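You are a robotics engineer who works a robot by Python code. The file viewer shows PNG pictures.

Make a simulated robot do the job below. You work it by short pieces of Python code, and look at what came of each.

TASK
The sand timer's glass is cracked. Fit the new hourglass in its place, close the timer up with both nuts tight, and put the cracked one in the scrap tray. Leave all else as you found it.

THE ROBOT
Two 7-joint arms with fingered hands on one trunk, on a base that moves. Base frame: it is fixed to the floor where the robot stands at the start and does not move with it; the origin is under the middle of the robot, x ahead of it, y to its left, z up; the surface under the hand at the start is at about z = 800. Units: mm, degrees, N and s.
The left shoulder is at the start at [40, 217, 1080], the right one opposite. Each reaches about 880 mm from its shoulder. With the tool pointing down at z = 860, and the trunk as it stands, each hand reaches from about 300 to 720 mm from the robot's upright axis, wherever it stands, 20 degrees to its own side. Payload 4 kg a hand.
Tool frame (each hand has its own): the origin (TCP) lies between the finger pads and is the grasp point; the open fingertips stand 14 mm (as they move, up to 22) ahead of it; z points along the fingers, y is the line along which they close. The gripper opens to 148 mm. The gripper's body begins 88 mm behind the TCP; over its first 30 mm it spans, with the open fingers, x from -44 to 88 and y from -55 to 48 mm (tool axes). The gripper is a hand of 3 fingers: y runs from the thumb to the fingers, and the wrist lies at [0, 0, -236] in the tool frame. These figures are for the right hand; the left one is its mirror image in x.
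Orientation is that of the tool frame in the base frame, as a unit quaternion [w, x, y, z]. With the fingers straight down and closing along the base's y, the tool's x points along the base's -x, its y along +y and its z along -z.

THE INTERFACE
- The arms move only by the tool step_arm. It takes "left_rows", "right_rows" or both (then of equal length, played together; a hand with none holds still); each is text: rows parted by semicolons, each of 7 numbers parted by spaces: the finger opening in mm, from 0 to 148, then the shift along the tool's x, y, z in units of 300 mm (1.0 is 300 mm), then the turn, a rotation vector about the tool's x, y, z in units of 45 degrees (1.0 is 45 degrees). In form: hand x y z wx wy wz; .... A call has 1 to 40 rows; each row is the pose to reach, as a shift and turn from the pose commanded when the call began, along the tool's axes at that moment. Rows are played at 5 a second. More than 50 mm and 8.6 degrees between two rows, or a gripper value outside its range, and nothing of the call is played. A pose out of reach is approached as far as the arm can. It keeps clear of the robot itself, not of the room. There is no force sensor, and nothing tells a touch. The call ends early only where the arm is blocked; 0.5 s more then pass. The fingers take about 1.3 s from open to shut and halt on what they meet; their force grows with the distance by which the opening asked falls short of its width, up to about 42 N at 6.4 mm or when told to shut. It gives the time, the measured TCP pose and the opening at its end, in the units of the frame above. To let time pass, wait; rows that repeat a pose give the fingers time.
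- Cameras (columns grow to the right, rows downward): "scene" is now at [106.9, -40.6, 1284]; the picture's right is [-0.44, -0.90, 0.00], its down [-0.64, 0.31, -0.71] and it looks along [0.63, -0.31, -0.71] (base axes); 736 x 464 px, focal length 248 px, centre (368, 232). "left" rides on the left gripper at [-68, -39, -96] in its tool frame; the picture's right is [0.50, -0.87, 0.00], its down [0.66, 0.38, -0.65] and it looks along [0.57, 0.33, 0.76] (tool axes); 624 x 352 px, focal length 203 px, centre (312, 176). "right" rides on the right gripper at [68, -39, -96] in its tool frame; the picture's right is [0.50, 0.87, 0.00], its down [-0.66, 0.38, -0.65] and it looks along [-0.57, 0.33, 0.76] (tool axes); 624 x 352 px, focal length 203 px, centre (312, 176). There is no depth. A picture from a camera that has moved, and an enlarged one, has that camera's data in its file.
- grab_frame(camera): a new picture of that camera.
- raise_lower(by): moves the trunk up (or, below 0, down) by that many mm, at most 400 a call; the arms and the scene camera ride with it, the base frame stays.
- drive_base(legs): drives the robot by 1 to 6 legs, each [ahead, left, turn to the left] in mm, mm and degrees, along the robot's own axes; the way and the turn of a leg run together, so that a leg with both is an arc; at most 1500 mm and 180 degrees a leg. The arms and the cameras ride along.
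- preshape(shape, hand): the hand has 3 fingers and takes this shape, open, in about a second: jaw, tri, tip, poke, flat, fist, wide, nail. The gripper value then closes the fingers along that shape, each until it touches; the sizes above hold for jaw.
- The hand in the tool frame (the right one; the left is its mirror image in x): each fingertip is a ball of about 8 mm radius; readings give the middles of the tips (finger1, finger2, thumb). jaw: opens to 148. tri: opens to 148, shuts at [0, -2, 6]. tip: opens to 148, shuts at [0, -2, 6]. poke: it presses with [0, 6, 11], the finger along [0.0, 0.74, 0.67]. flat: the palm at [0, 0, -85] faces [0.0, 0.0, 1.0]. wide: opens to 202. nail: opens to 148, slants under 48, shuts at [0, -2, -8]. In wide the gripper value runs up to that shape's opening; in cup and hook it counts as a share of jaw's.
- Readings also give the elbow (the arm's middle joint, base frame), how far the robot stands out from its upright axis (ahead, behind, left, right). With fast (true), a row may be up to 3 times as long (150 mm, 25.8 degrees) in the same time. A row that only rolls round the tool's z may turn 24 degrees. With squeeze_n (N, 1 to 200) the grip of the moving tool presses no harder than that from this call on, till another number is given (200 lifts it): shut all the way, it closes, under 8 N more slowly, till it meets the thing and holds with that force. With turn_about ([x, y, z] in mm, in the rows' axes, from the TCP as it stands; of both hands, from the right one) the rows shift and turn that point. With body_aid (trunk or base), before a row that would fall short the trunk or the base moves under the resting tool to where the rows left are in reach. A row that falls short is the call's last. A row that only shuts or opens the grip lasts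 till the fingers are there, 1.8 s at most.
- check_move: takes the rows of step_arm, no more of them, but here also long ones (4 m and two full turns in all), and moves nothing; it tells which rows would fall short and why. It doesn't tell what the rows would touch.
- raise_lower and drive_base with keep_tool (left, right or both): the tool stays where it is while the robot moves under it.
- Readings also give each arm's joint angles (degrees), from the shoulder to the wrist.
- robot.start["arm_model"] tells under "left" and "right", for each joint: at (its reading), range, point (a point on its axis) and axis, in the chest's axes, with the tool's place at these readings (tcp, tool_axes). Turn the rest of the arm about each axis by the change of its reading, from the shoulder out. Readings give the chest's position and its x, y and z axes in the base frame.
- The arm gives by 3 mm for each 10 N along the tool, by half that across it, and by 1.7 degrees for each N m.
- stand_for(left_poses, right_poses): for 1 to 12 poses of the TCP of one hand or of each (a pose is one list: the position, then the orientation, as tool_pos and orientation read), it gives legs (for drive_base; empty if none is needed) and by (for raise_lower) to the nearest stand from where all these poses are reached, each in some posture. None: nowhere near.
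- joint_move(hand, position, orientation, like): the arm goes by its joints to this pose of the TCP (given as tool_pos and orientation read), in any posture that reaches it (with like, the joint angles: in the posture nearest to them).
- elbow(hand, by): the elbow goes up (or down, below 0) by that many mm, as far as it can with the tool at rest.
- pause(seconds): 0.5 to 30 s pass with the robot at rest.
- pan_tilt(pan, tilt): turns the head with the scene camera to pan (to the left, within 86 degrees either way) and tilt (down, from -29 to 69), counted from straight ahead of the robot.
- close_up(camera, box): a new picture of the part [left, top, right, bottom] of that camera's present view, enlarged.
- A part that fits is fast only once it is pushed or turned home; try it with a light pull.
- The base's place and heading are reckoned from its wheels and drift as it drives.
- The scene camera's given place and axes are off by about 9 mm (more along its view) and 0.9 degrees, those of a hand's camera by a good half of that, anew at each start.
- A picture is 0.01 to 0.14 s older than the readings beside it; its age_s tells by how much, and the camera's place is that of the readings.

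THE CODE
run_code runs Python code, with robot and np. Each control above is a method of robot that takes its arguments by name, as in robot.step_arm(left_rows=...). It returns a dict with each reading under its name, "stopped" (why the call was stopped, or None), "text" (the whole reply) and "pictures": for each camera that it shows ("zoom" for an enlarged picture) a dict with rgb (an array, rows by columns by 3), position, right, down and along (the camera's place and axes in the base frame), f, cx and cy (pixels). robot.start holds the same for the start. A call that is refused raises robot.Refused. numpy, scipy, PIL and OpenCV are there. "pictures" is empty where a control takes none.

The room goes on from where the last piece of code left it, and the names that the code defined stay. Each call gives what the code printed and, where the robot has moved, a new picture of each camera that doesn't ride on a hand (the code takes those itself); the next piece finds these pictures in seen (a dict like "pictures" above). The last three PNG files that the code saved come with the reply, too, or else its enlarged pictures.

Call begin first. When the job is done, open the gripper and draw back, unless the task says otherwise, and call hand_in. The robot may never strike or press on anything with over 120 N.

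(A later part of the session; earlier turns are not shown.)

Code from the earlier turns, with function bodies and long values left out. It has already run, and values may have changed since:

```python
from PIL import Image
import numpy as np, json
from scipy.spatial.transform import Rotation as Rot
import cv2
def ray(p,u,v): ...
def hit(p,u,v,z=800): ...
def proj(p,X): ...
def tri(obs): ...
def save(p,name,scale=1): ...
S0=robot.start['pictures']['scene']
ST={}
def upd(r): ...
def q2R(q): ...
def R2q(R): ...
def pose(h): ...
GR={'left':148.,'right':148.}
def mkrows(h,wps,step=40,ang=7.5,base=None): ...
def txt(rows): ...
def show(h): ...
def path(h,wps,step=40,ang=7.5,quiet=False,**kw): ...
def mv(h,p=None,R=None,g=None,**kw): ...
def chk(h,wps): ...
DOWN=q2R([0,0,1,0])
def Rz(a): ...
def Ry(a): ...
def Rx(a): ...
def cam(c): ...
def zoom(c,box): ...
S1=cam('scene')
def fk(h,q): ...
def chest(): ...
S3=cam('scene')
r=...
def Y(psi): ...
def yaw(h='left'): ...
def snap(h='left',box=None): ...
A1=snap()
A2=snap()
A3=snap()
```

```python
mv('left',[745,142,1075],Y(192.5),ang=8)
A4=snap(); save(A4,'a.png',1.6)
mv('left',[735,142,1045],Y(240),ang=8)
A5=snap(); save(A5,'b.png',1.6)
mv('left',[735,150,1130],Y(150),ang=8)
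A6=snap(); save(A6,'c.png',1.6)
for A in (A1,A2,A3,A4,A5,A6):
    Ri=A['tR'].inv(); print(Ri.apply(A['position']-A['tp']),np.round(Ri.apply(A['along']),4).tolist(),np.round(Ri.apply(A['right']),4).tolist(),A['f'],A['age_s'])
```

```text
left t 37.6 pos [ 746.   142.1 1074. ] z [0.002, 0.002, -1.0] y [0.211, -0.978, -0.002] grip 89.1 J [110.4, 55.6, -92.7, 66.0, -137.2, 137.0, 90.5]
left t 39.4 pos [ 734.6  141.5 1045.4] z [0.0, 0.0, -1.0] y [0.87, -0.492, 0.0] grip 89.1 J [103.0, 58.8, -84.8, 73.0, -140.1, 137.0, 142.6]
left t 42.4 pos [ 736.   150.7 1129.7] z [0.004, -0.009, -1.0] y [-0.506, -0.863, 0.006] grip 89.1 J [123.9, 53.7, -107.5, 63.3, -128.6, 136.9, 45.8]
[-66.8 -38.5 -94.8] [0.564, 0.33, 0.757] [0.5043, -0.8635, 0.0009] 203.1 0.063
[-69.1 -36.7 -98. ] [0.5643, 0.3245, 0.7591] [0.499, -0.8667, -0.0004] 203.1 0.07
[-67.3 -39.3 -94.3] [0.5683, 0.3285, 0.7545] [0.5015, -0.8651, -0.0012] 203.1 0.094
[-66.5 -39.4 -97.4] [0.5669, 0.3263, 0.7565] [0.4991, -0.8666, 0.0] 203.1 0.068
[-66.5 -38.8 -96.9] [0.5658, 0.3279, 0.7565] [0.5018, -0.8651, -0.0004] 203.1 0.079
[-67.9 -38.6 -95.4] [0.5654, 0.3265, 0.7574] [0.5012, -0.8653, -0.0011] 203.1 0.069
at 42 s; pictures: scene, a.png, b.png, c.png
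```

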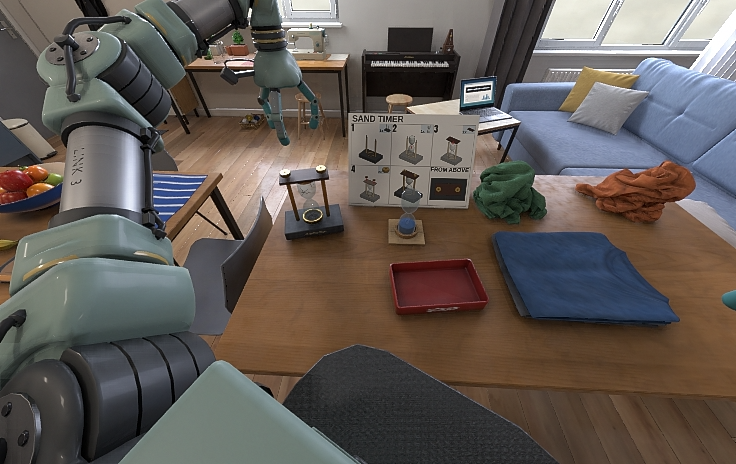

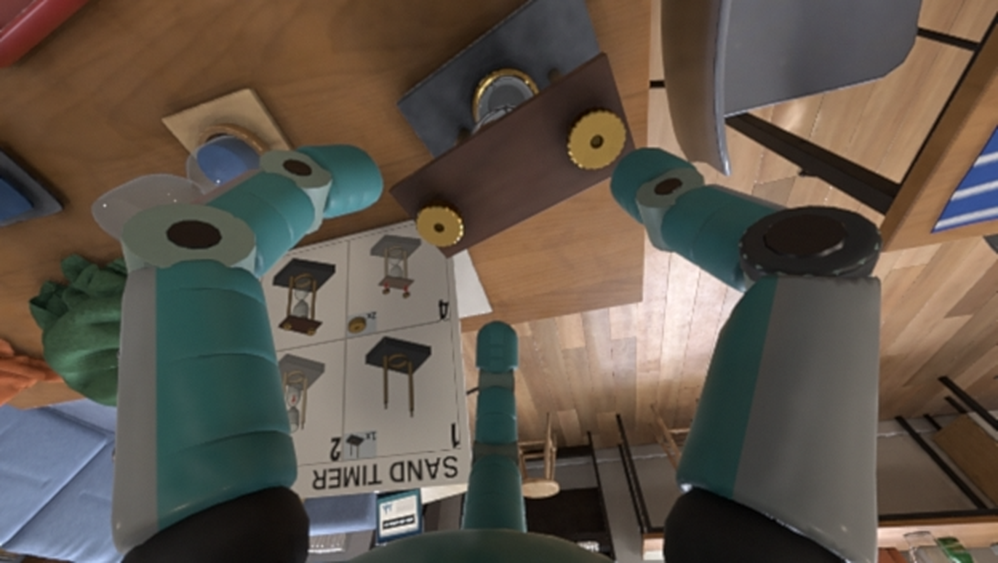

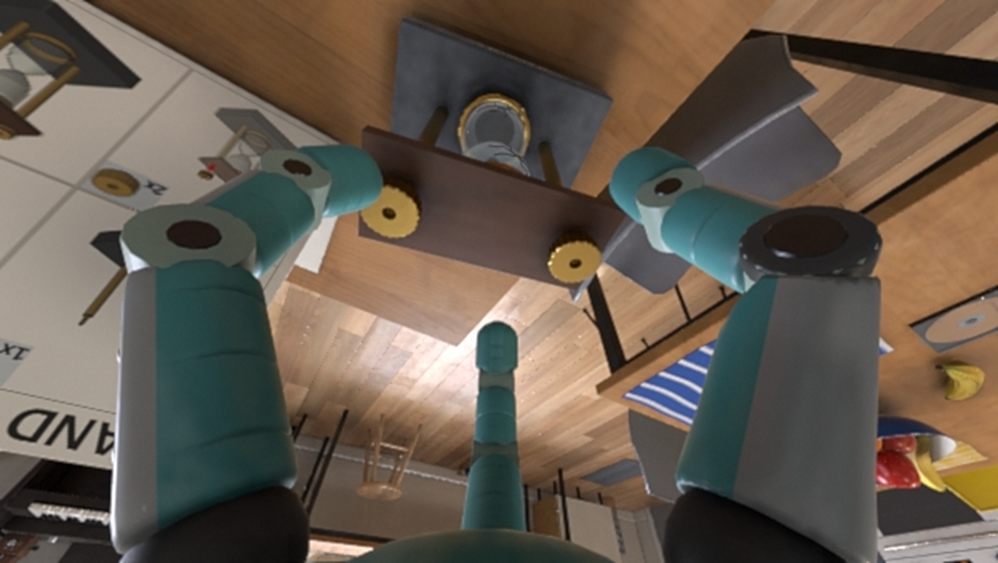

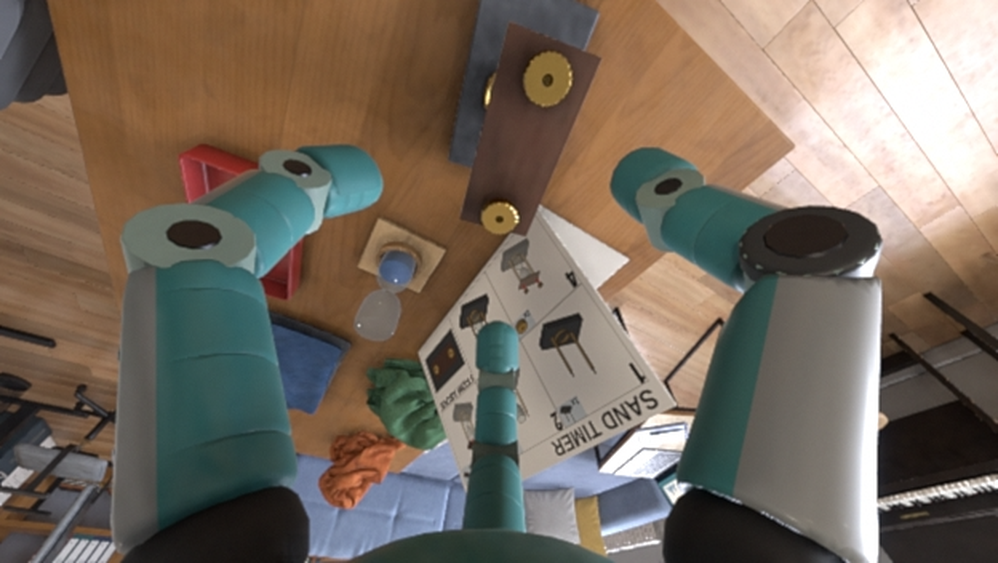

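```python
from scipy.optimize import least_squares
def hole(p,u,v,r=4.5):
    g=p['rgb'].astype(float)[:,:,:2].mean(2)
    for it in range(4):
        yy,xx=np.mgrid[0:g.shape[0],0:g.shape[1]]; xx=xx+.5; yy=yy+.5
        d=np.hypot(xx-u,yy-v)
        ring=np.median(g[(d>r+.5)&(d<r+2.5)]); m=d<r+1
        lo=np.percentile(g[m],10)
        w=np.clip((ring*0.92-g)/(0.5*(ring*0.92-lo)),0,1)*m
        u,v=(w*xx).sum()/w.sum(),(w*yy).sum()/w.sum()
    return u,v
AV=[A1,A2,A3,A4,A5,A6]
F={'nR':{0:(432,104),1:(572,118),2:(551,235),3:(439,228),4:(388,214),5:(500,219)},
   'nL':{0:(528,251),1:(412,212),2:(457,71),3:(596,142),4:(576,264),5:(548,80)},
   'pBR':{0:(369,96),1:(579,23),2:(600,222),3:(447,258),4:(359,236),5:(526,235)},
   'pFR':{0:(466,19),1:(619,143),2:(522,258),3:(390,189),4:(364,127),5:(461,217)},
   'pFL':{0:(577,239),2:(388,63),3:(604,52),5:(510,22)},
   'pBL':{0:(503,273),5:(601,57)},
   'bFR':{2:(510,0),3:(397,103),4:(403,18),5:(450,161)},
   'tBL':{3:(642,302),4:(460,345),5:(795,146)},
   'padBL':{1:(0,0),2:(573,267),5:(446,250)},
   'padFL':{1:(748,99),2:(499,280),3:(248,88),5:(380,218)},
}
del F['bFR'][2]; del F['padBL']
OBS=[]
for n,d in F.items():
    for i,(u,v) in d.items():
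        u,v=u/1.6,v/1.6
        if n in('nR','nL'):
            u2,v2=hole(AV[i],u,v); print(n,i,round(u2-u,2),round(v2-v,2)); u,v=u2,v2
        OBS.append((n,i,u,v))
def corr(p,c):
    M=np.array([p['right'],p['down'],p['along']]).T
    q=dict(p); q['position']=np.array(p['position'])+M@c[:3]
    M2=M@Rot.from_rotvec(np.radians(c[3:6])).as_matrix()
    q['right'],q['down'],q['along']=M2.T
    return q
names=list(F)
X0=np.array([tri([(AV[i],u,v) for n2,i,u,v in OBS if n2==n])[0] for n in names])
def res(x):
    c=x[:6];X=x[6:].reshape(-1,3); C=[corr(a,c) for a in AV]
    out=[(proj(C[i],X[names.index(n)])-(u,v))*(2 if n[0]=='n' else 1) for n,i,u,v in OBS]
    return np.concatenate(out+[c[:3]/5*.5,c[3:]/.5*.5])
s=least_squares(res,np.r_[np.zeros(6),X0.ravel()])
print(np.round(s.x[:6],2).tolist())
for n,X,x0 in zip(names,s.x[6:].reshape(-1,3),X0): print(n,X,x0)
rr=s.fun[:-6].reshape(-1,2)
for o,e in zip(OBS,rr): print(o[0],o[1],e,end='; ')
```

```text
nR 0 0.18 0.37
nR 1 0.31 0.3
nR 2 0.04 0.36
nR 3 0.15 0.03
nR 4 0.69 -0.2
nR 5 -0.13 0.37
nL 0 0.24 1.15
nL 1 0.27 1.23
nL 2 0.17 0.12
nL 3 0.81 -0.0
nL 4 -0.14 -0.09
nL 5 0.04 0.23
[2.04, 6.13, -0.65, -0.83, -0.27, -0.52]
nR [ 764.5  100.6 1011.6] [766.2  97.  991.2]
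nL [ 742.5  194.7 1013. ] [742.8 199.3 992.9]
pBR [796.8  90.2 995.8] [801.1  85.3 973.3]
pFR [740.1  77.  994.9] [739.8  71.2 971.7]
pFL [710.6 205.2 995.6] [707.6 211.2 972.5]
pBL [766.4 218.8 994.7] [768.8 225.8 970.5]
bFR [721.6  49.4 836.5] [721.   34.9 773. ]
tBL [1086.6  269.8  814.6] [1130.3  285.6  760.7]
padFL [669.5 -90.4 813.9] [ 659.5 -120.5  756.8]
nR 0 [-1.8  1.9]; nR 1 [1.4 0.3]; nR 2 [ 0.1 -0.6]; nR 3 [-1.  -1.7]; nR 4 [ 0.5 -0.4]; nR 5 [-0.3  0.2]; nL 0 [0.3 2.3]; nL 1 [ 2.2 -1.6]; nL 2 [-0.2 -1.1]; nL 3 [-0.7 -0.8]; nL 4 [0.6 0.7]; nL 5 [-0.5  1. ]; pBR 0 [-1.4  0.7]; pBR 1 [0.8 0.9]; pBR 2 [1.3 0. ]; pBR 3 [ 0.3 -1.1]; pBR 4 [ 0.8 -0.9]; pBR 5 [0.2 0.3]; pFR 0 [-0.8  0.2]; pFR 1 [ 0.3 -0.3]; pFR 2 [-1.  -0.3]; pFR 3 [-0.6 -0.6]; pFR 4 [0.4 0.4]; pFR 5 [-0.7  0.4]; pFL 0 [0.4 0.2]; pFL 2 [ 0.2 -0.8]; pFL 3 [ 0.  -0.1]; pFL 5 [-0.7  0.8]; pBL 0 [ 0.1 -0. ]; pBL 5 [0. 0.]; bFR 3 [-0.2 -0.2]; bFR 4 [-0.5  0.5]; bFR 5 [-0.4 -0.8]; tBL 3 [ 0.4 -1.2]; tBL 4 [-1.1  0.9]; tBL 5 [-0.1 -0. ]; padFL 1 [0.6 0.1]; padFL 2 [-0.5 -0.2]; padFL 3 [ 0.5 -0. ]; padFL 5 [ 0. -0.];
at 42 s; pictures: none, as the robot has not moved
```

```python
CL=s.x[:6].copy()
CMD={h:pose(h) for h in ('left','right')}
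LOG=[]
def path(h,wps,step=40,ang=7.5,quiet=False,**kw):
    rows=mkrows(h,wps,step,ang,base=CMD[h])
    assert len(rows)<=40,len(rows)
    r=upd(robot.step_arm(**{h+'_rows':txt(rows)},**kw)); GR[h]=rows[-1][0]
    p0,R0=CMD[h]; l=np.array(rows[-1])
    CMD[h]=(p0+R0.apply(l[1:4]*300), R0*Rot.from_rotvec(np.radians(l[4:7]*45)))
    if r['stopped']:
        print('STOPPED',r['stopped']); print(r['text'][:400])
    p,R=pose(h); e=p-CMD[h][0]; er=np.degrees((R*CMD[h][1].inv()).as_rotvec())
    LOG.append((h,CMD[h][0].copy(),e,er))
    if not quiet: print(h,'t',ST['t'],'cmd',CMD[h][0],'err',e,'rerr',er,'yaw %.1f'%yaw(h),'grip',ST[h+'_grip_width'],'J7',ST[h+'_joint angles'][6])
    return r
def mv(h,p=None,R=None,g=None,**kw): return path(h,[(p,R,g)],**kw)
def roll(h,psi0,psi1,p0=None,p1=None,g=None,d=20,**kw):
    n=max(1,int(np.ceil(abs(psi1-psi0)/d)))
    p0=CMD[h][0] if p0 is None else np.array(p0,float); p1=p0 if p1 is None else np.array(p1,float)
    return path(h,[(p0+(p1-p0)*i/n,Y(psi0+(psi1-psi0)*i/n),g) for i in range(1,n+1)],ang=25,**kw)
def snap(h='left',box=None):
    p=cam(h) if box is None else zoom(h,box)
    p['tp'],p['tR']=pose(h); p['cp'],p['cR']=CMD[h]; return p
mv('left',[742.5,194.7,1100],Y(150),g=50)
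roll('left',150,60,d=8)
B1=snap()
mv('left',[742.5,194.7,1050],Y(60))
B2=snap()
save(snap(box=[232,110,392,200]),'a.png')
S=cam('scene');u,v=proj(S,[750,150,1000])
Zs=zoom('scene',[u-61,v-50,u+61,v+27]); save(Zs,'b.png',1.4)
```

```text
left t 43.4 cmd [ 742.5  194.7 1100. ] err [-0.6 -0.2  0.9] rerr [ 0.2 -0.1  0.1] yaw 150.1 grip 48.8 J7 43.7
left t 46.3 cmd [ 742.5  194.7 1100. ] err [0.6 0.3 1.8] rerr [0.5 0.3 0.1] yaw 60.1 grip 50.0 J7 -43.1
left t 47.3 cmd [ 742.5  194.7 1050. ] err [-2.4  1.5  2.4] rerr [0.4 0.2 0.2] yaw 60.2 grip 50.0 J7 -36.1
at 47 s; pictures: scene, a.png, b.png
```

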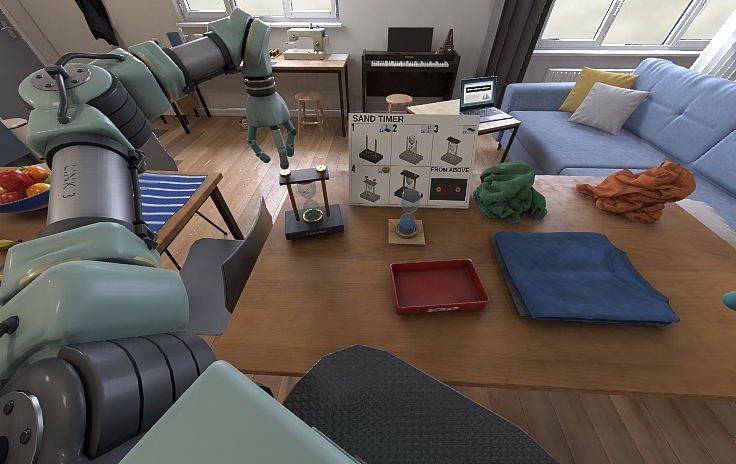

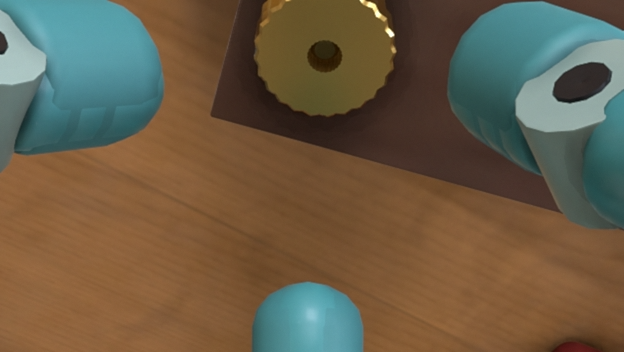

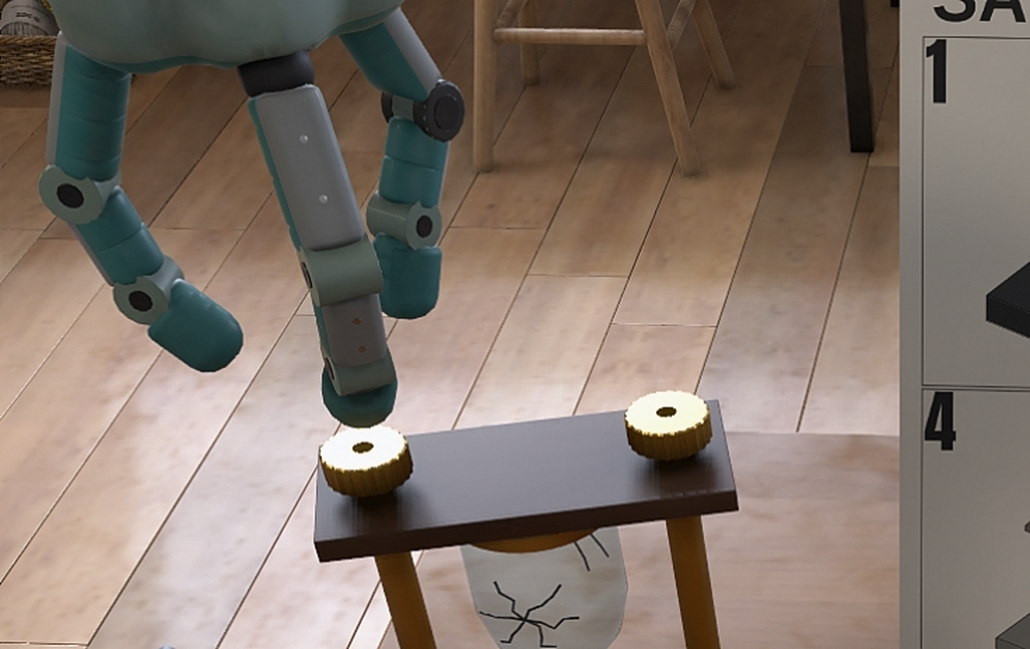

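```python
for i in range(3):
    upd(robot.pause(seconds=0.7)); p=cam('left'); R=pose('left')[1]
    print(pose('left')[0]-CMD['left'][0], R.inv().apply(p['position']-pose('left')[0]), ST['left_joint angles'])
def tips(h='left',use='meas'):
    p,R=pose(h) if use=='meas' else CMD[h]
    return p+R.apply(np.array(ST[h+'_fingertips']))
T=tips(); print(T)
for t in T: print(proj(Zs,t)*1.4)
for n,X in zip(names,s.x[6:].reshape(-1,3)): print(n,proj(Zs,X)*1.4)
```

```text
[-2.6  1.4  2.1] [-68.7 -39.8 -96.2] [122.9, 60.8, -117.0, 69.5, -118.1, 120.8, -36.0]
[-2.8  0.7  1.8] [-68.8 -38.6 -97.4] [122.8, 60.8, -117.0, 69.6, -118.1, 120.8, -36.0]
[-2.8  0.8  1.8] [-68.7 -38.6 -97.4] [122.8, 60.8, -117.0, 69.6, -118.1, 120.8, -36.0]
[[ 740.4  227.5 1046.5]
 [ 711.3  178.4 1045.6]
 [ 768.7  179.6 1044.9]]
[224.7 298.3]
[365.2 351.2]
[407.6 259. ]
nR [675.  364.2]
nL [362.8 395.2]
pBR [726.2 357.8]
pFR [745.9 452. ]
pFL [316.5 500.2]
pBL [320.3 406.7]
bFR [863.4 861. ]
tBL [478.7 389.4]
padFL [1251.8 1010.7]
at 49 s; pictures: scene
```

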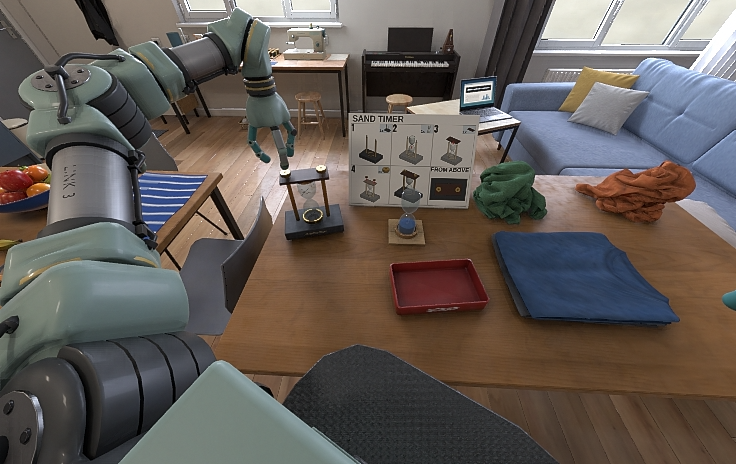

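```python
def nutpix(p,u,v,rr):
    return hole(p,u,v,rr)
def zhole(guess,r=17,h='left',half=52):
    u,v=guess
    p=snap(h,box=[u-half,v-half*352/624,u+half,v+half*352/624])
    sc=p['f']/203.1
    uu,vv=hole(p,(u-312)*sc+p['cx'],(v-176)*sc+p['cy'],r)
    return p,(uu,vv),np.array([(uu-p['cx'])/sc+312,(vv-p['cy'])/sc+176])
g=np.array([232+325/3.9,110+56/3.9])
base=np.array([742.5,194.7,1050])
for d in [(0,0,0),(1,0,0),(2,0,0),(3,0,0),(5,0,0),(4,0,0),(3,0,0),(1,0,0),(0,0,0),(0,2,0),(0,4,0),(0,2,0),(0,0,0)]:
    mv('left',base+d,quiet=True)
    p,uv,g=zhole(g,r=27)
    q=corr(p,CL); q['position']=q['position']-p['tp']+p['cp']
    # nut relative to camera, using commanded orientation
    M=(p['cR']*Rot.from_matrix(np.array([[0.5012,-0.8653,0],[0.655,0.379,-0.654],[0.566,0.3275,0.757]]).T)).as_matrix()
    q2=corr(dict(p,position=p['cp']+p['cR'].apply([-67.7,-38.7,-96.2]),right=M[:,0],down=M[:,1],along=M[:,2]),CL)
    print(d,'meas',p['tp']-base,'pix',np.round(g,2),'nut seen with cmd pose',hit(q2,*uv,1007.5),'rerr',LOG[-1][3])
save(p,'a.png')
```

```text
(0, 0, 0) meas [-2.8  0.7  1.8] pix [315.4 124. ] nut seen with cmd pose [ 744.   191.9 1007.5] rerr [0.4 0.2 0.2]
(1, 0, 0) meas [-1.3  1.   1.5] pix [314.6 125.7] nut seen with cmd pose [ 743.5  191.7 1007.5] rerr [0.4 0.2 0.2]
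(2, 0, 0) meas [1.6 1.2 0. ] pix [313.4 127.9] nut seen with cmd pose [ 742.3  191.6 1007.5] rerr [0.4 0.2 0.2]
(3, 0, 0) meas [2.1 1.2 0.5] pix [313.  128.4] nut seen with cmd pose [ 742.8  191.6 1007.5] rerr [0.4 0.2 0.2]
(5, 0, 0) meas [3.8 0.6 0.5] pix [311.6 130.1] nut seen with cmd pose [ 743.   191.9 1007.5] rerr [0.4 0.2 0.3]
(4, 0, 0) meas [3.3 0.8 0.3] pix [311.5 130.2] nut seen with cmd pose [ 741.9  191.9 1007.5] rerr [0.4 0.2 0.2]
(3, 0, 0) meas [2.9 0.7 0.6] pix [311.7 129.7] nut seen with cmd pose [ 741.3  192.  1007.5] rerr [0.4 0.2 0.2]
(1, 0, 0) meas [1.6 1.1 1.5] pix [312.8 127.5] nut seen with cmd pose [ 741.4  192.2 1007.5] rerr [0.4 0.2 0.2]
(0, 0, 0) meas [-0.9  1.2  0.7] pix [313.8 125.8] nut seen with cmd pose [ 742.   192.3 1007.5] rerr [0.4 0.2 0.2]
(0, 2, 0) meas [-2.4  2.8  1.2] pix [316.  126.3] nut seen with cmd pose [ 742.5  192.5 1007.5] rerr [0.4 0.2 0.2]
(0, 4, 0) meas [-1.5  4.   1.9] pix [318.4 128.1] nut seen with cmd pose [ 742.2  192.2 1007.5] rerr [0.4 0.2 0.2]
(0, 2, 0) meas [-1.1  3.3  0.7] pix [315.5 126.8] nut seen with cmd pose [ 742.   192.7 1007.5] rerr [0.4 0.2 0.2]
(0, 0, 0) meas [-2.1  0.3  0. ] pix [312.5 125.5] nut seen with cmd pose [ 741.8  193.2 1007.5] rerr [0.4 0.2 0.2]
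at 57 s; pictures: scene, a.png
```

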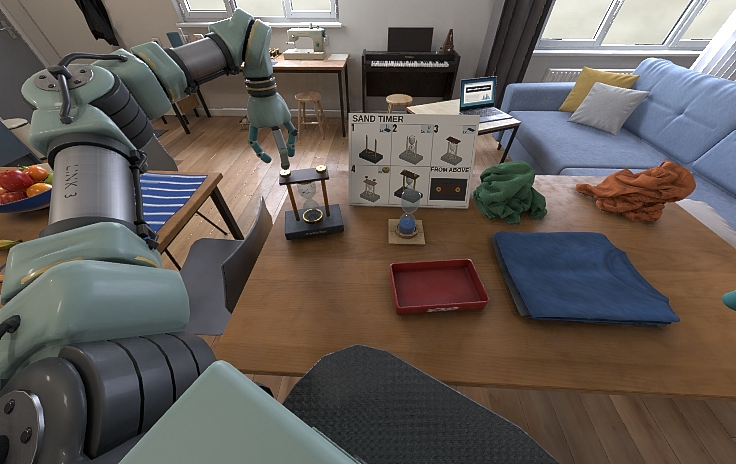

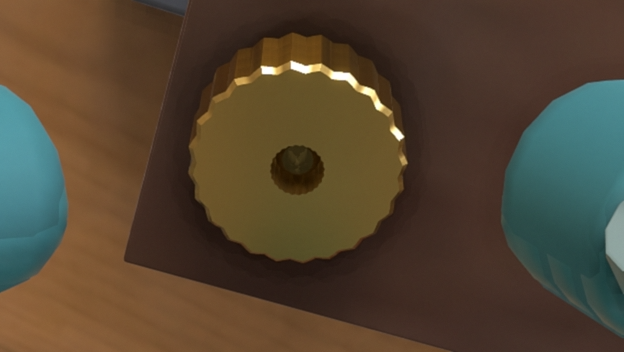

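```python
E=np.mean([l[2] for l in LOG],0); ER=np.mean([l[3] for l in LOG],0); print(E,np.round(ER,2).tolist())
CMD['left']=(CMD['left'][0]+np.array([-0.5,0.6,0.7]),Rot.from_rotvec(np.radians([0.37,0.2,0.2]))*CMD['left'][1])
nL=np.array([741.7,194.4,1007.5])
mv('left',[*nL[:2],1030],Y(60),g=50)
roll('left',60,-60,d=12)
mv('left',[*nL[:2],1018],Y(-60),step=6)
def nutobs(X,h='left',r=None,half=52):
    p0=corr(cam(h),CL); g=proj(p0,X)
    dist=(np.array(X)-p0['position'])@p0['along']
    return zhole(g,r=3.5*1218/dist*52/half if r is None else r,h=h,half=half)
ims=[];NO=[]
psi=-60
for ps in (-60,30,120,210):
    if ps!=psi: roll('left',psi,ps,d=15); psi=ps
    p,uv,g=nutobs(nL); NO.append((p,uv,g))
    print(ps,np.round(g,2),hit(corr(p,CL),*uv,1007.5),p['tp'])
    im=p['rgb'].copy(); cv2.circle(im,(int(uv[0]),int(uv[1])),3,(255,0,0),-1); ims.append(im)
Image.fromarray(np.vstack([np.hstack(ims[:2]),np.hstack(ims[2:])])).save('a.png')
SB=[246,135,368,212]
Zs=zoom('scene',SB); save(Zs,'b.png',1.4)
```

```text
[-1.1  0.8  1. ] [0.39, 0.21, 0.16]
left t 57.7 cmd [ 741.7  194.4 1030. ] err [-0.4  0.8  1.5] rerr [-0.1 -0.2 -0.4] yaw 59.6 grip 50.0 J7 -33.6
left t 60.1 cmd [ 741.7  194.4 1030. ] err [-0.6  1.2 -0.1] rerr [-0.   0.2 -0.3] yaw -60.3 grip 50.0 J7 -151.9
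left t 61.1 cmd [ 741.7  194.4 1018. ] err [-1.9  0.7  0.1] rerr [-0.2  0.1 -0. ] yaw -60.0 grip 50.0 J7 -150.5
-60 [308.4 149.9] [ 742.2  196.7 1007.5] [ 739.8  195.1 1018.1]
left t 62.8 cmd [ 741.7  194.4 1018. ] err [-0.7  0.1  1.3] rerr [-0.4  0.  -0.2] yaw 29.8 grip 50.0 J7 -62.0
30 [310.7 147.7] [ 740.3  195.3 1007.5] [ 741.   194.5 1019.3]
left t 64.5 cmd [ 741.7  194.4 1018. ] err [-0.3 -0.5  0.5] rerr [-0.2 -0.  -0.2] yaw 119.8 grip 50.0 J7 26.1
120 [311.9 151.3] [ 743.6  192.7 1007.5] [ 741.4  193.9 1018.5]
left t 66.1 cmd [ 741.7  194.4 1018. ] err [-0.5 -0.5  0.1] rerr [-0.1  0.1 -0.2] yaw -150.2 grip 50.0 J7 112.6
210 [309.6 151.8] [ 745.8  195.  1007.5] [ 741.2  193.9 1018.1]
at 66 s; pictures: scene, a.png, b.png
```

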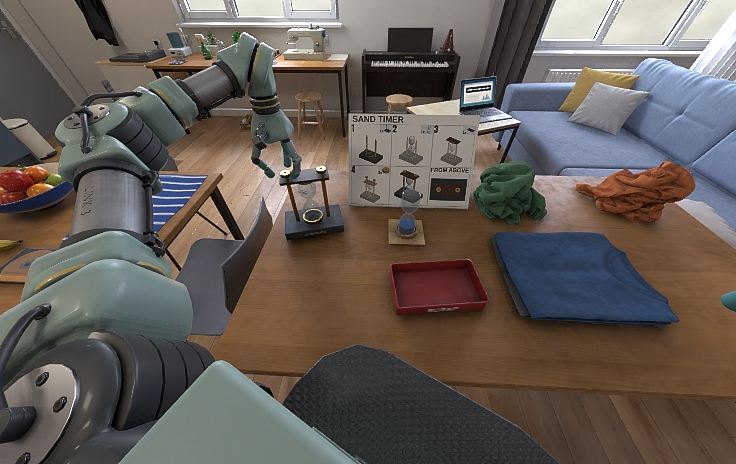

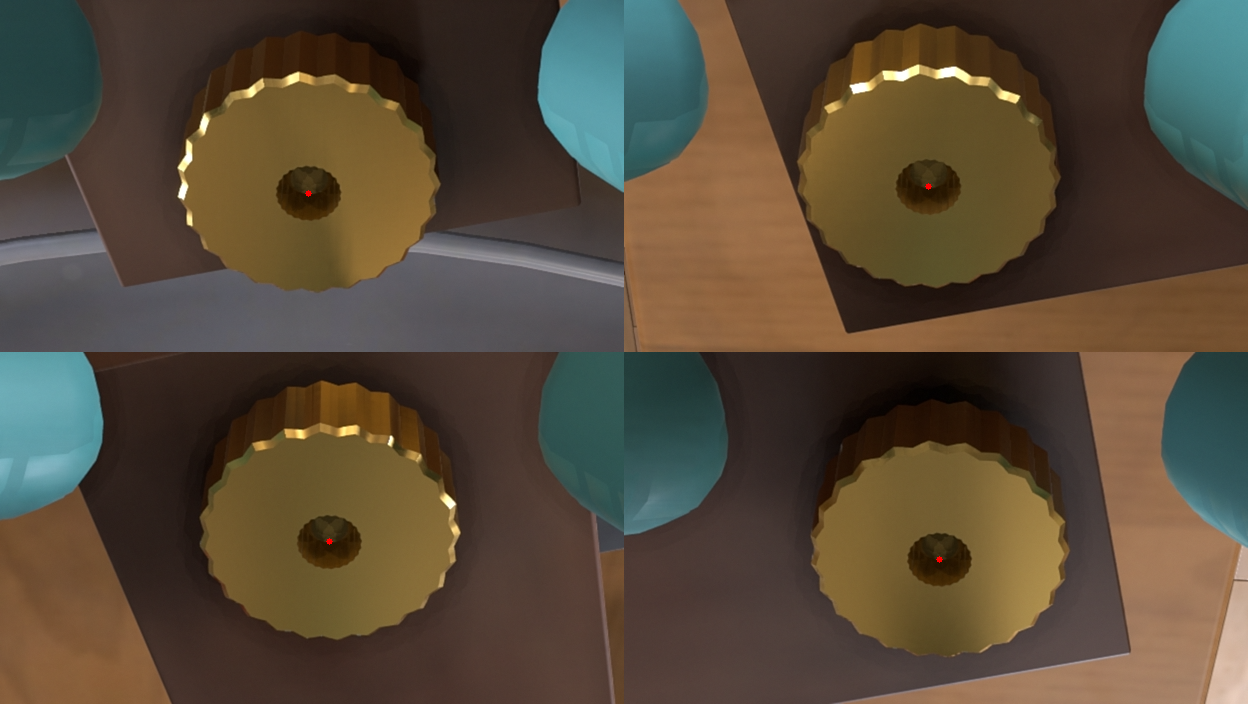

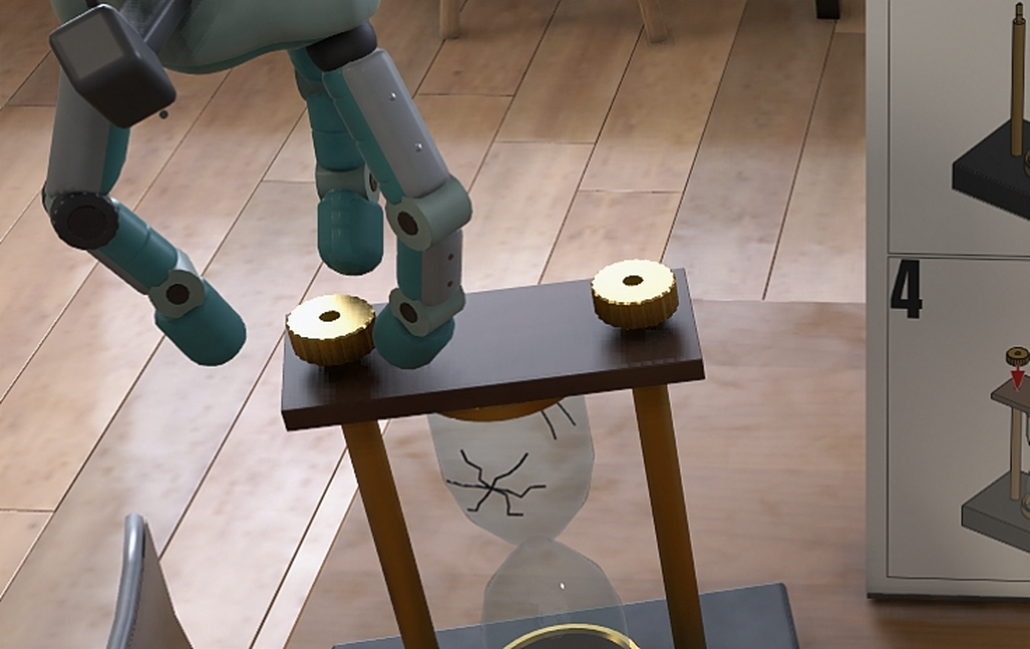

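```python
CL[:3]+=4*np.array([0,-0.654,0.757])
nL=np.array([743.2,194.8,1007.])
roll('left',210,-66,p1=[*nL[:2],1018],d=20)
mv('left',[*nL[:2],1009.5],Y(-66),g=44,step=4)
HB=[312-70,150-45,312+70,150+45]
Zs0=zoom('scene',[260,140,360,245])
i0=snap(box=HB)
mv('left',g=0,squeeze_n=30); print(ST['left_fingertips'])
i1=snap(box=HB)
roll('left',-66,-36,d=5); print(ST['left_fingertips'])
i2=snap(box=HB)
Zs1=zoom('scene',[260,140,360,245])
def grid(ps,name,cols=2):
    ims=[p['rgb'] if isinstance(p,dict) else p for p in ps]
    H=max(i.shape[0] for i in ims);W=max(i.shape[1] for i in ims)
    rows=int(np.ceil(len(ims)/cols)); G=np.zeros((H*rows,W*cols,3),np.uint8)
    for k,i in enumerate(ims): G[H*(k//cols):H*(k//cols)+i.shape[0],W*(k%cols):W*(k%cols)+i.shape[1]]=i
    Image.fromarray(G).save(name)
grid([i0,i1,i2],'a.png'); grid([Zs0,Zs1],'b.png')
```

```text
left t 69.4 cmd [ 743.2  194.8 1018. ] err [ 0.4 -1.4 -0.5] rerr [-0.1  0.1 -0.3] yaw -66.3 grip 50.0 J7 -156.7
left t 70.5 cmd [ 743.2  194.8 1009.5] err [-0.8 -0.2  0.9] rerr [-0.   0.2 -0.1] yaw -66.1 grip 44.9 J7 -155.8
left t 72.1 cmd [ 743.2  194.8 1009.5] err [-0.5  0.  -0.8] rerr [-0.   0.2 -0.1] yaw -66.1 grip 22.7 J7 -155.7
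[[-15.3, 9.1, 5.3], [14.5, 8.2, 4.8], [0.1, -17.3, 4.3]]
left t 74.3 cmd [ 743.2  194.8 1009.5] err [-0.4  0.1 -0.7] rerr [ 0.   0.  -0.4] yaw -36.4 grip 22.8 J7 -126.2
[[-15.3, 9.1, 5.3], [14.5, 8.2, 4.8], [0.1, -17.3, 4.3]]
at 74 s; pictures: scene, a.png, b.png
```

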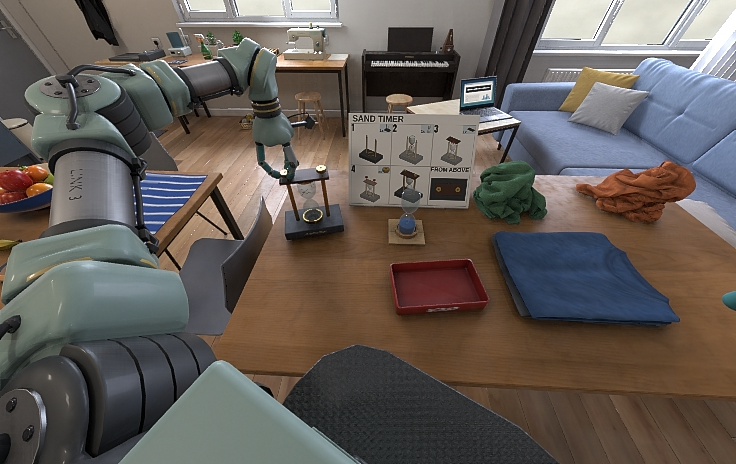

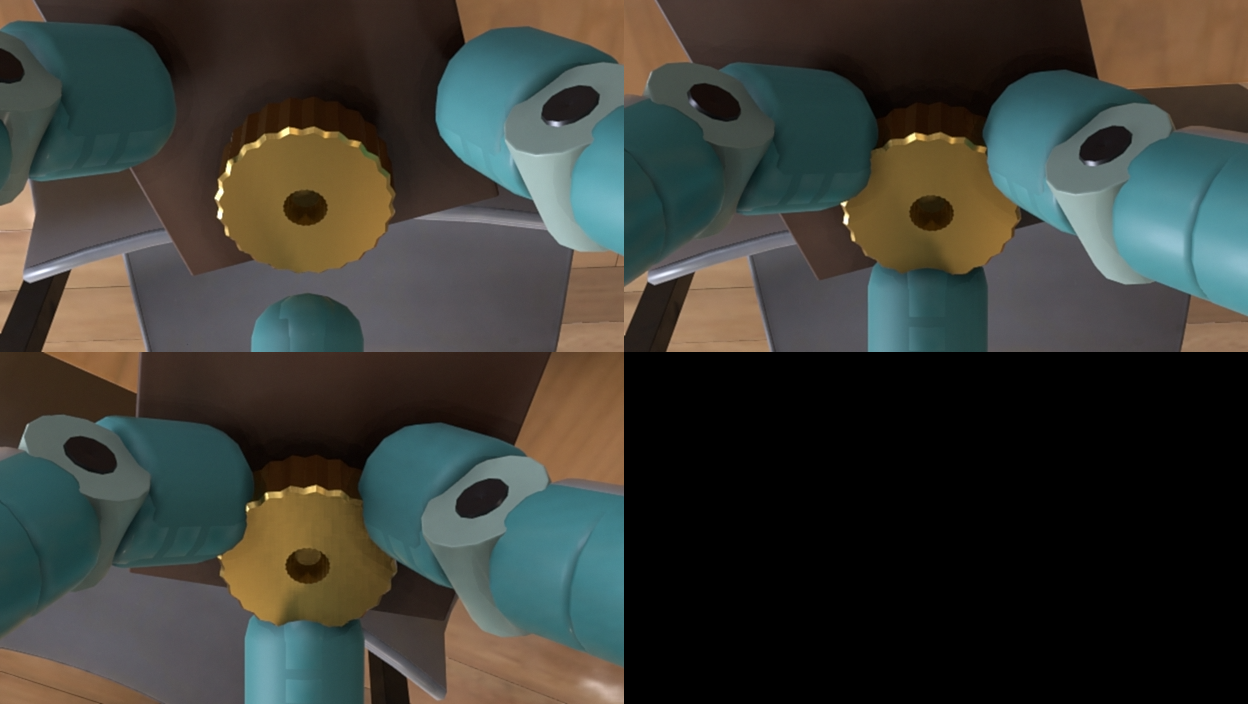

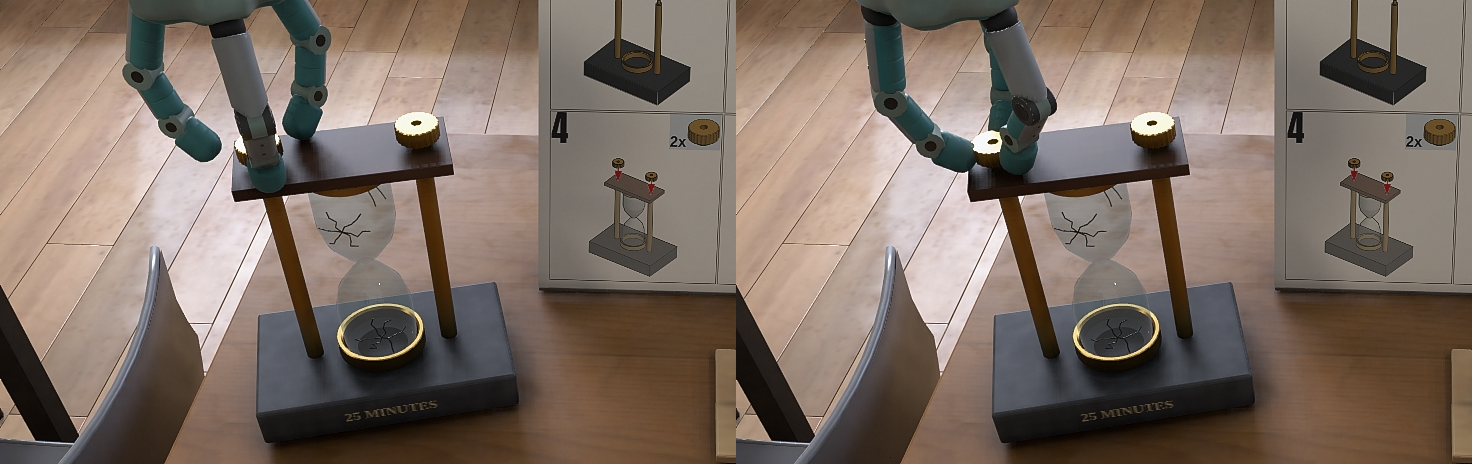

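```python
HB2=[312-52,156-29,312+52,156+29]
j0=snap(box=HB2)
roll('left',-36,-28.5,d=4)
j1=snap(box=HB2)
roll('left',-28.5,69,d=10)
j2=snap(box=HB2)
grid([j0,j1,j2],'a.png')
save(zoom('scene',SB),'b.png',1.4)
```

```text
left t 75.0 cmd [ 743.2  194.8 1009.5] err [-0.4  0.2 -0.7] rerr [-0.1  0.1 -0.5] yaw -29.0 grip 22.7 J7 -119.1
left t 77.6 cmd [ 743.2  194.8 1009.5] err [-1.1  1.3 -1.7] rerr [-0.3 -0.  -0.1] yaw 68.9 grip 22.7 J7 -23.1
at 78 s; pictures: scene, a.png, b.png
```

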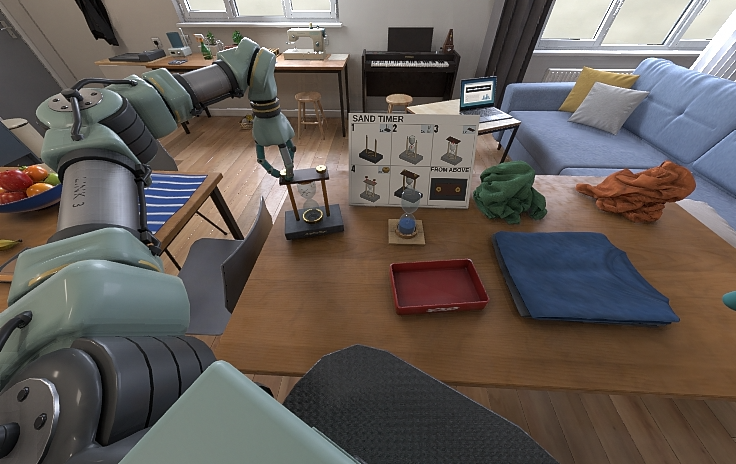

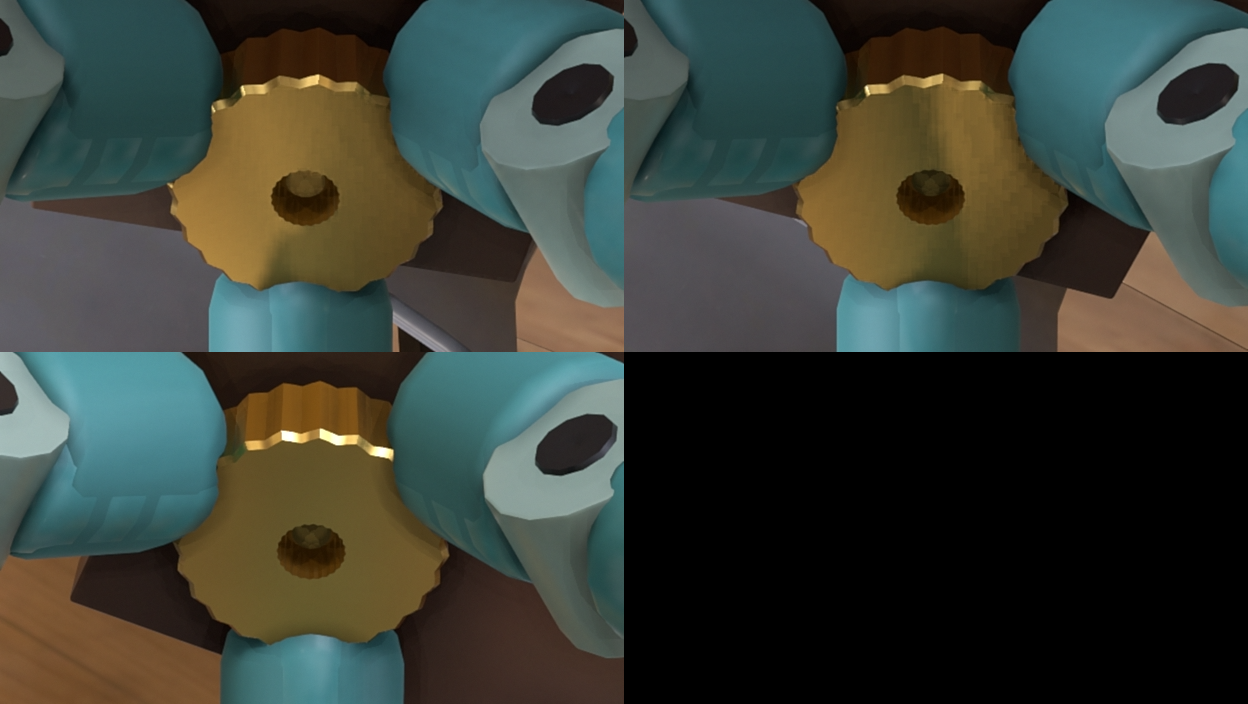

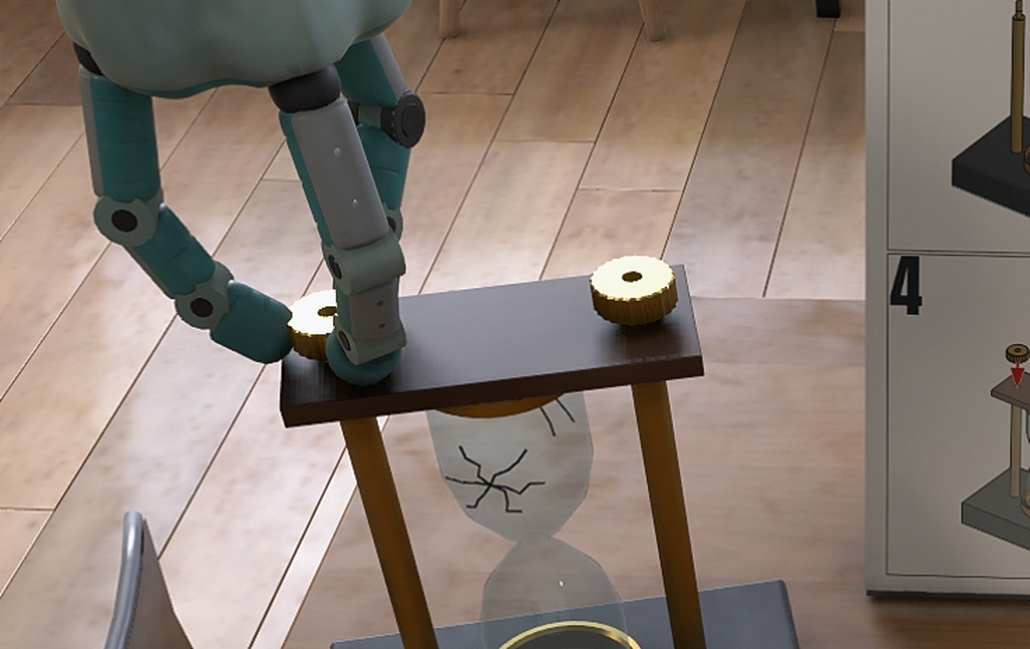

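```python
roll('left',69,170,p1=[*nL[:2],1010.3],d=12)
j0=snap(box=HB2)
roll('left',170,270,p1=[*nL[:2],1011],d=12)
j1=snap(box=HB2)
mv('left',[*nL[:2],1013],Y(270))
j2=snap(box=HB2)
Za=zoom('scene',SB)
grid([j0,j1,j2],'a.png'); save(Za,'b.png',1.4)
```

```text
left t 79.8 cmd [ 743.2  194.8 1010.3] err [-0.1 -0.9 -0.3] rerr [-0.2  0.1 -0.2] yaw 169.8 grip 23.0 J7 75.4
left t 82.1 cmd [ 743.2  194.8 1011. ] err [ 0.2 -1.7 -1.7] rerr [-0.3 -0.  -0.1] yaw -90.1 grip 23.0 J7 170.9
left t 82.6 cmd [ 743.2  194.8 1013. ] err [ 0.3 -1.7 -3.4] rerr [-0.2  0.1 -0.1] yaw -90.1 grip 23.0 J7 170.8
at 83 s; pictures: scene, a.png, b.png
```

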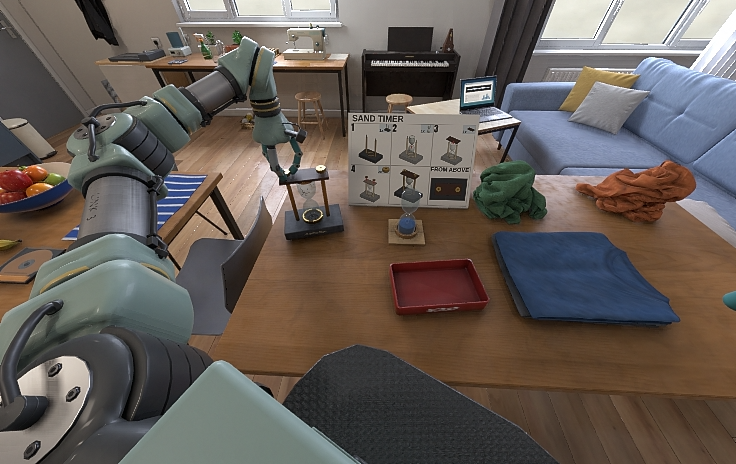

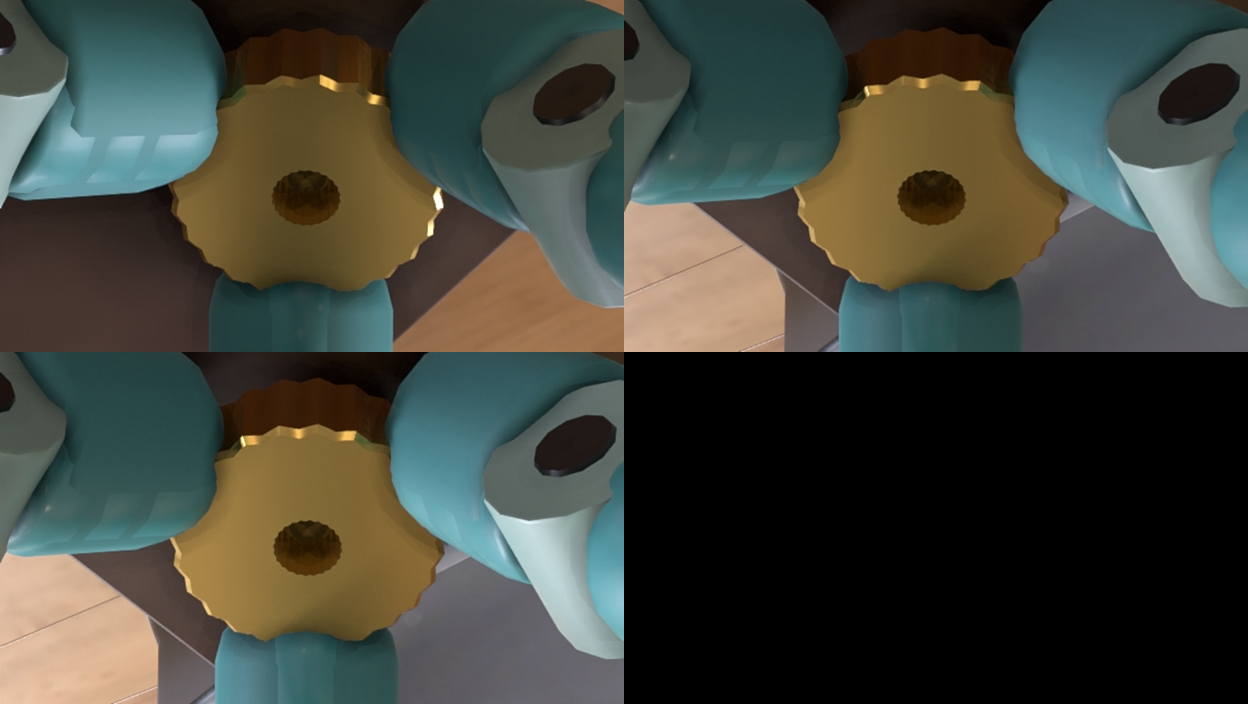

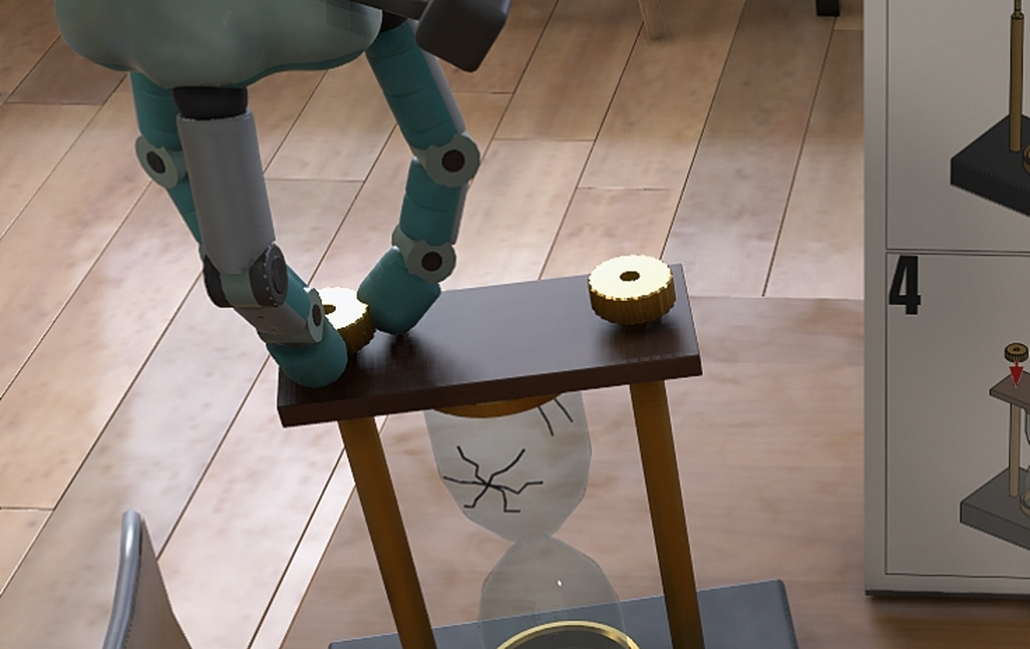

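```python
def unscrew(xy,z,lo=-64,hi=266,cur=266,rise=1.0,pull=3.0):
    # hand is gripping at yaw cur; release, roll back, grip, turn, pull test
    mv('left',[*xy,z],Y(cur),quiet=True)
    mv('left',g=42,quiet=True)
    roll('left',cur,lo,d=22,quiet=True)
    a=snap(box=HB2)
    mv('left',g=0,squeeze_n=25,quiet=True); print(' grip',ST['left_grip_width'],'err',LOG[-1][2])
    b=snap(box=HB2)
    roll('left',lo,hi,p1=[*xy,z+rise],d=15)
    z0=pose('left')[0][2]
    mv('left',[*xy,z+rise+pull],Y(hi)); print(' rose by',round(pose('left')[0][2]-z0,1))
    c=snap(box=HB2)
    return [a,b,c]
ims=unscrew([743.3,194.3],1010.3,cur=270)
grid(ims,'a.png'); save(zoom('scene',SB),'b.png',1.4)
```

```text
grip 21.7 err [-1.8  0.9  0. ]
left t 94.9 cmd [ 743.3  194.3 1011.3] err [-0.9 -0.1 -1.3] rerr [-0.  -0.2  0. ] yaw -94.0 grip 21.0 J7 167.4
left t 95.7 cmd [ 743.3  194.3 1014.3] err [-0.9 -0.1 -3.9] rerr [ 0.1 -0.1 -0.3] yaw -94.3 grip 21.0 J7 167.1
 rose by 0.4
at 96 s; pictures: scene, a.png, b.png
```

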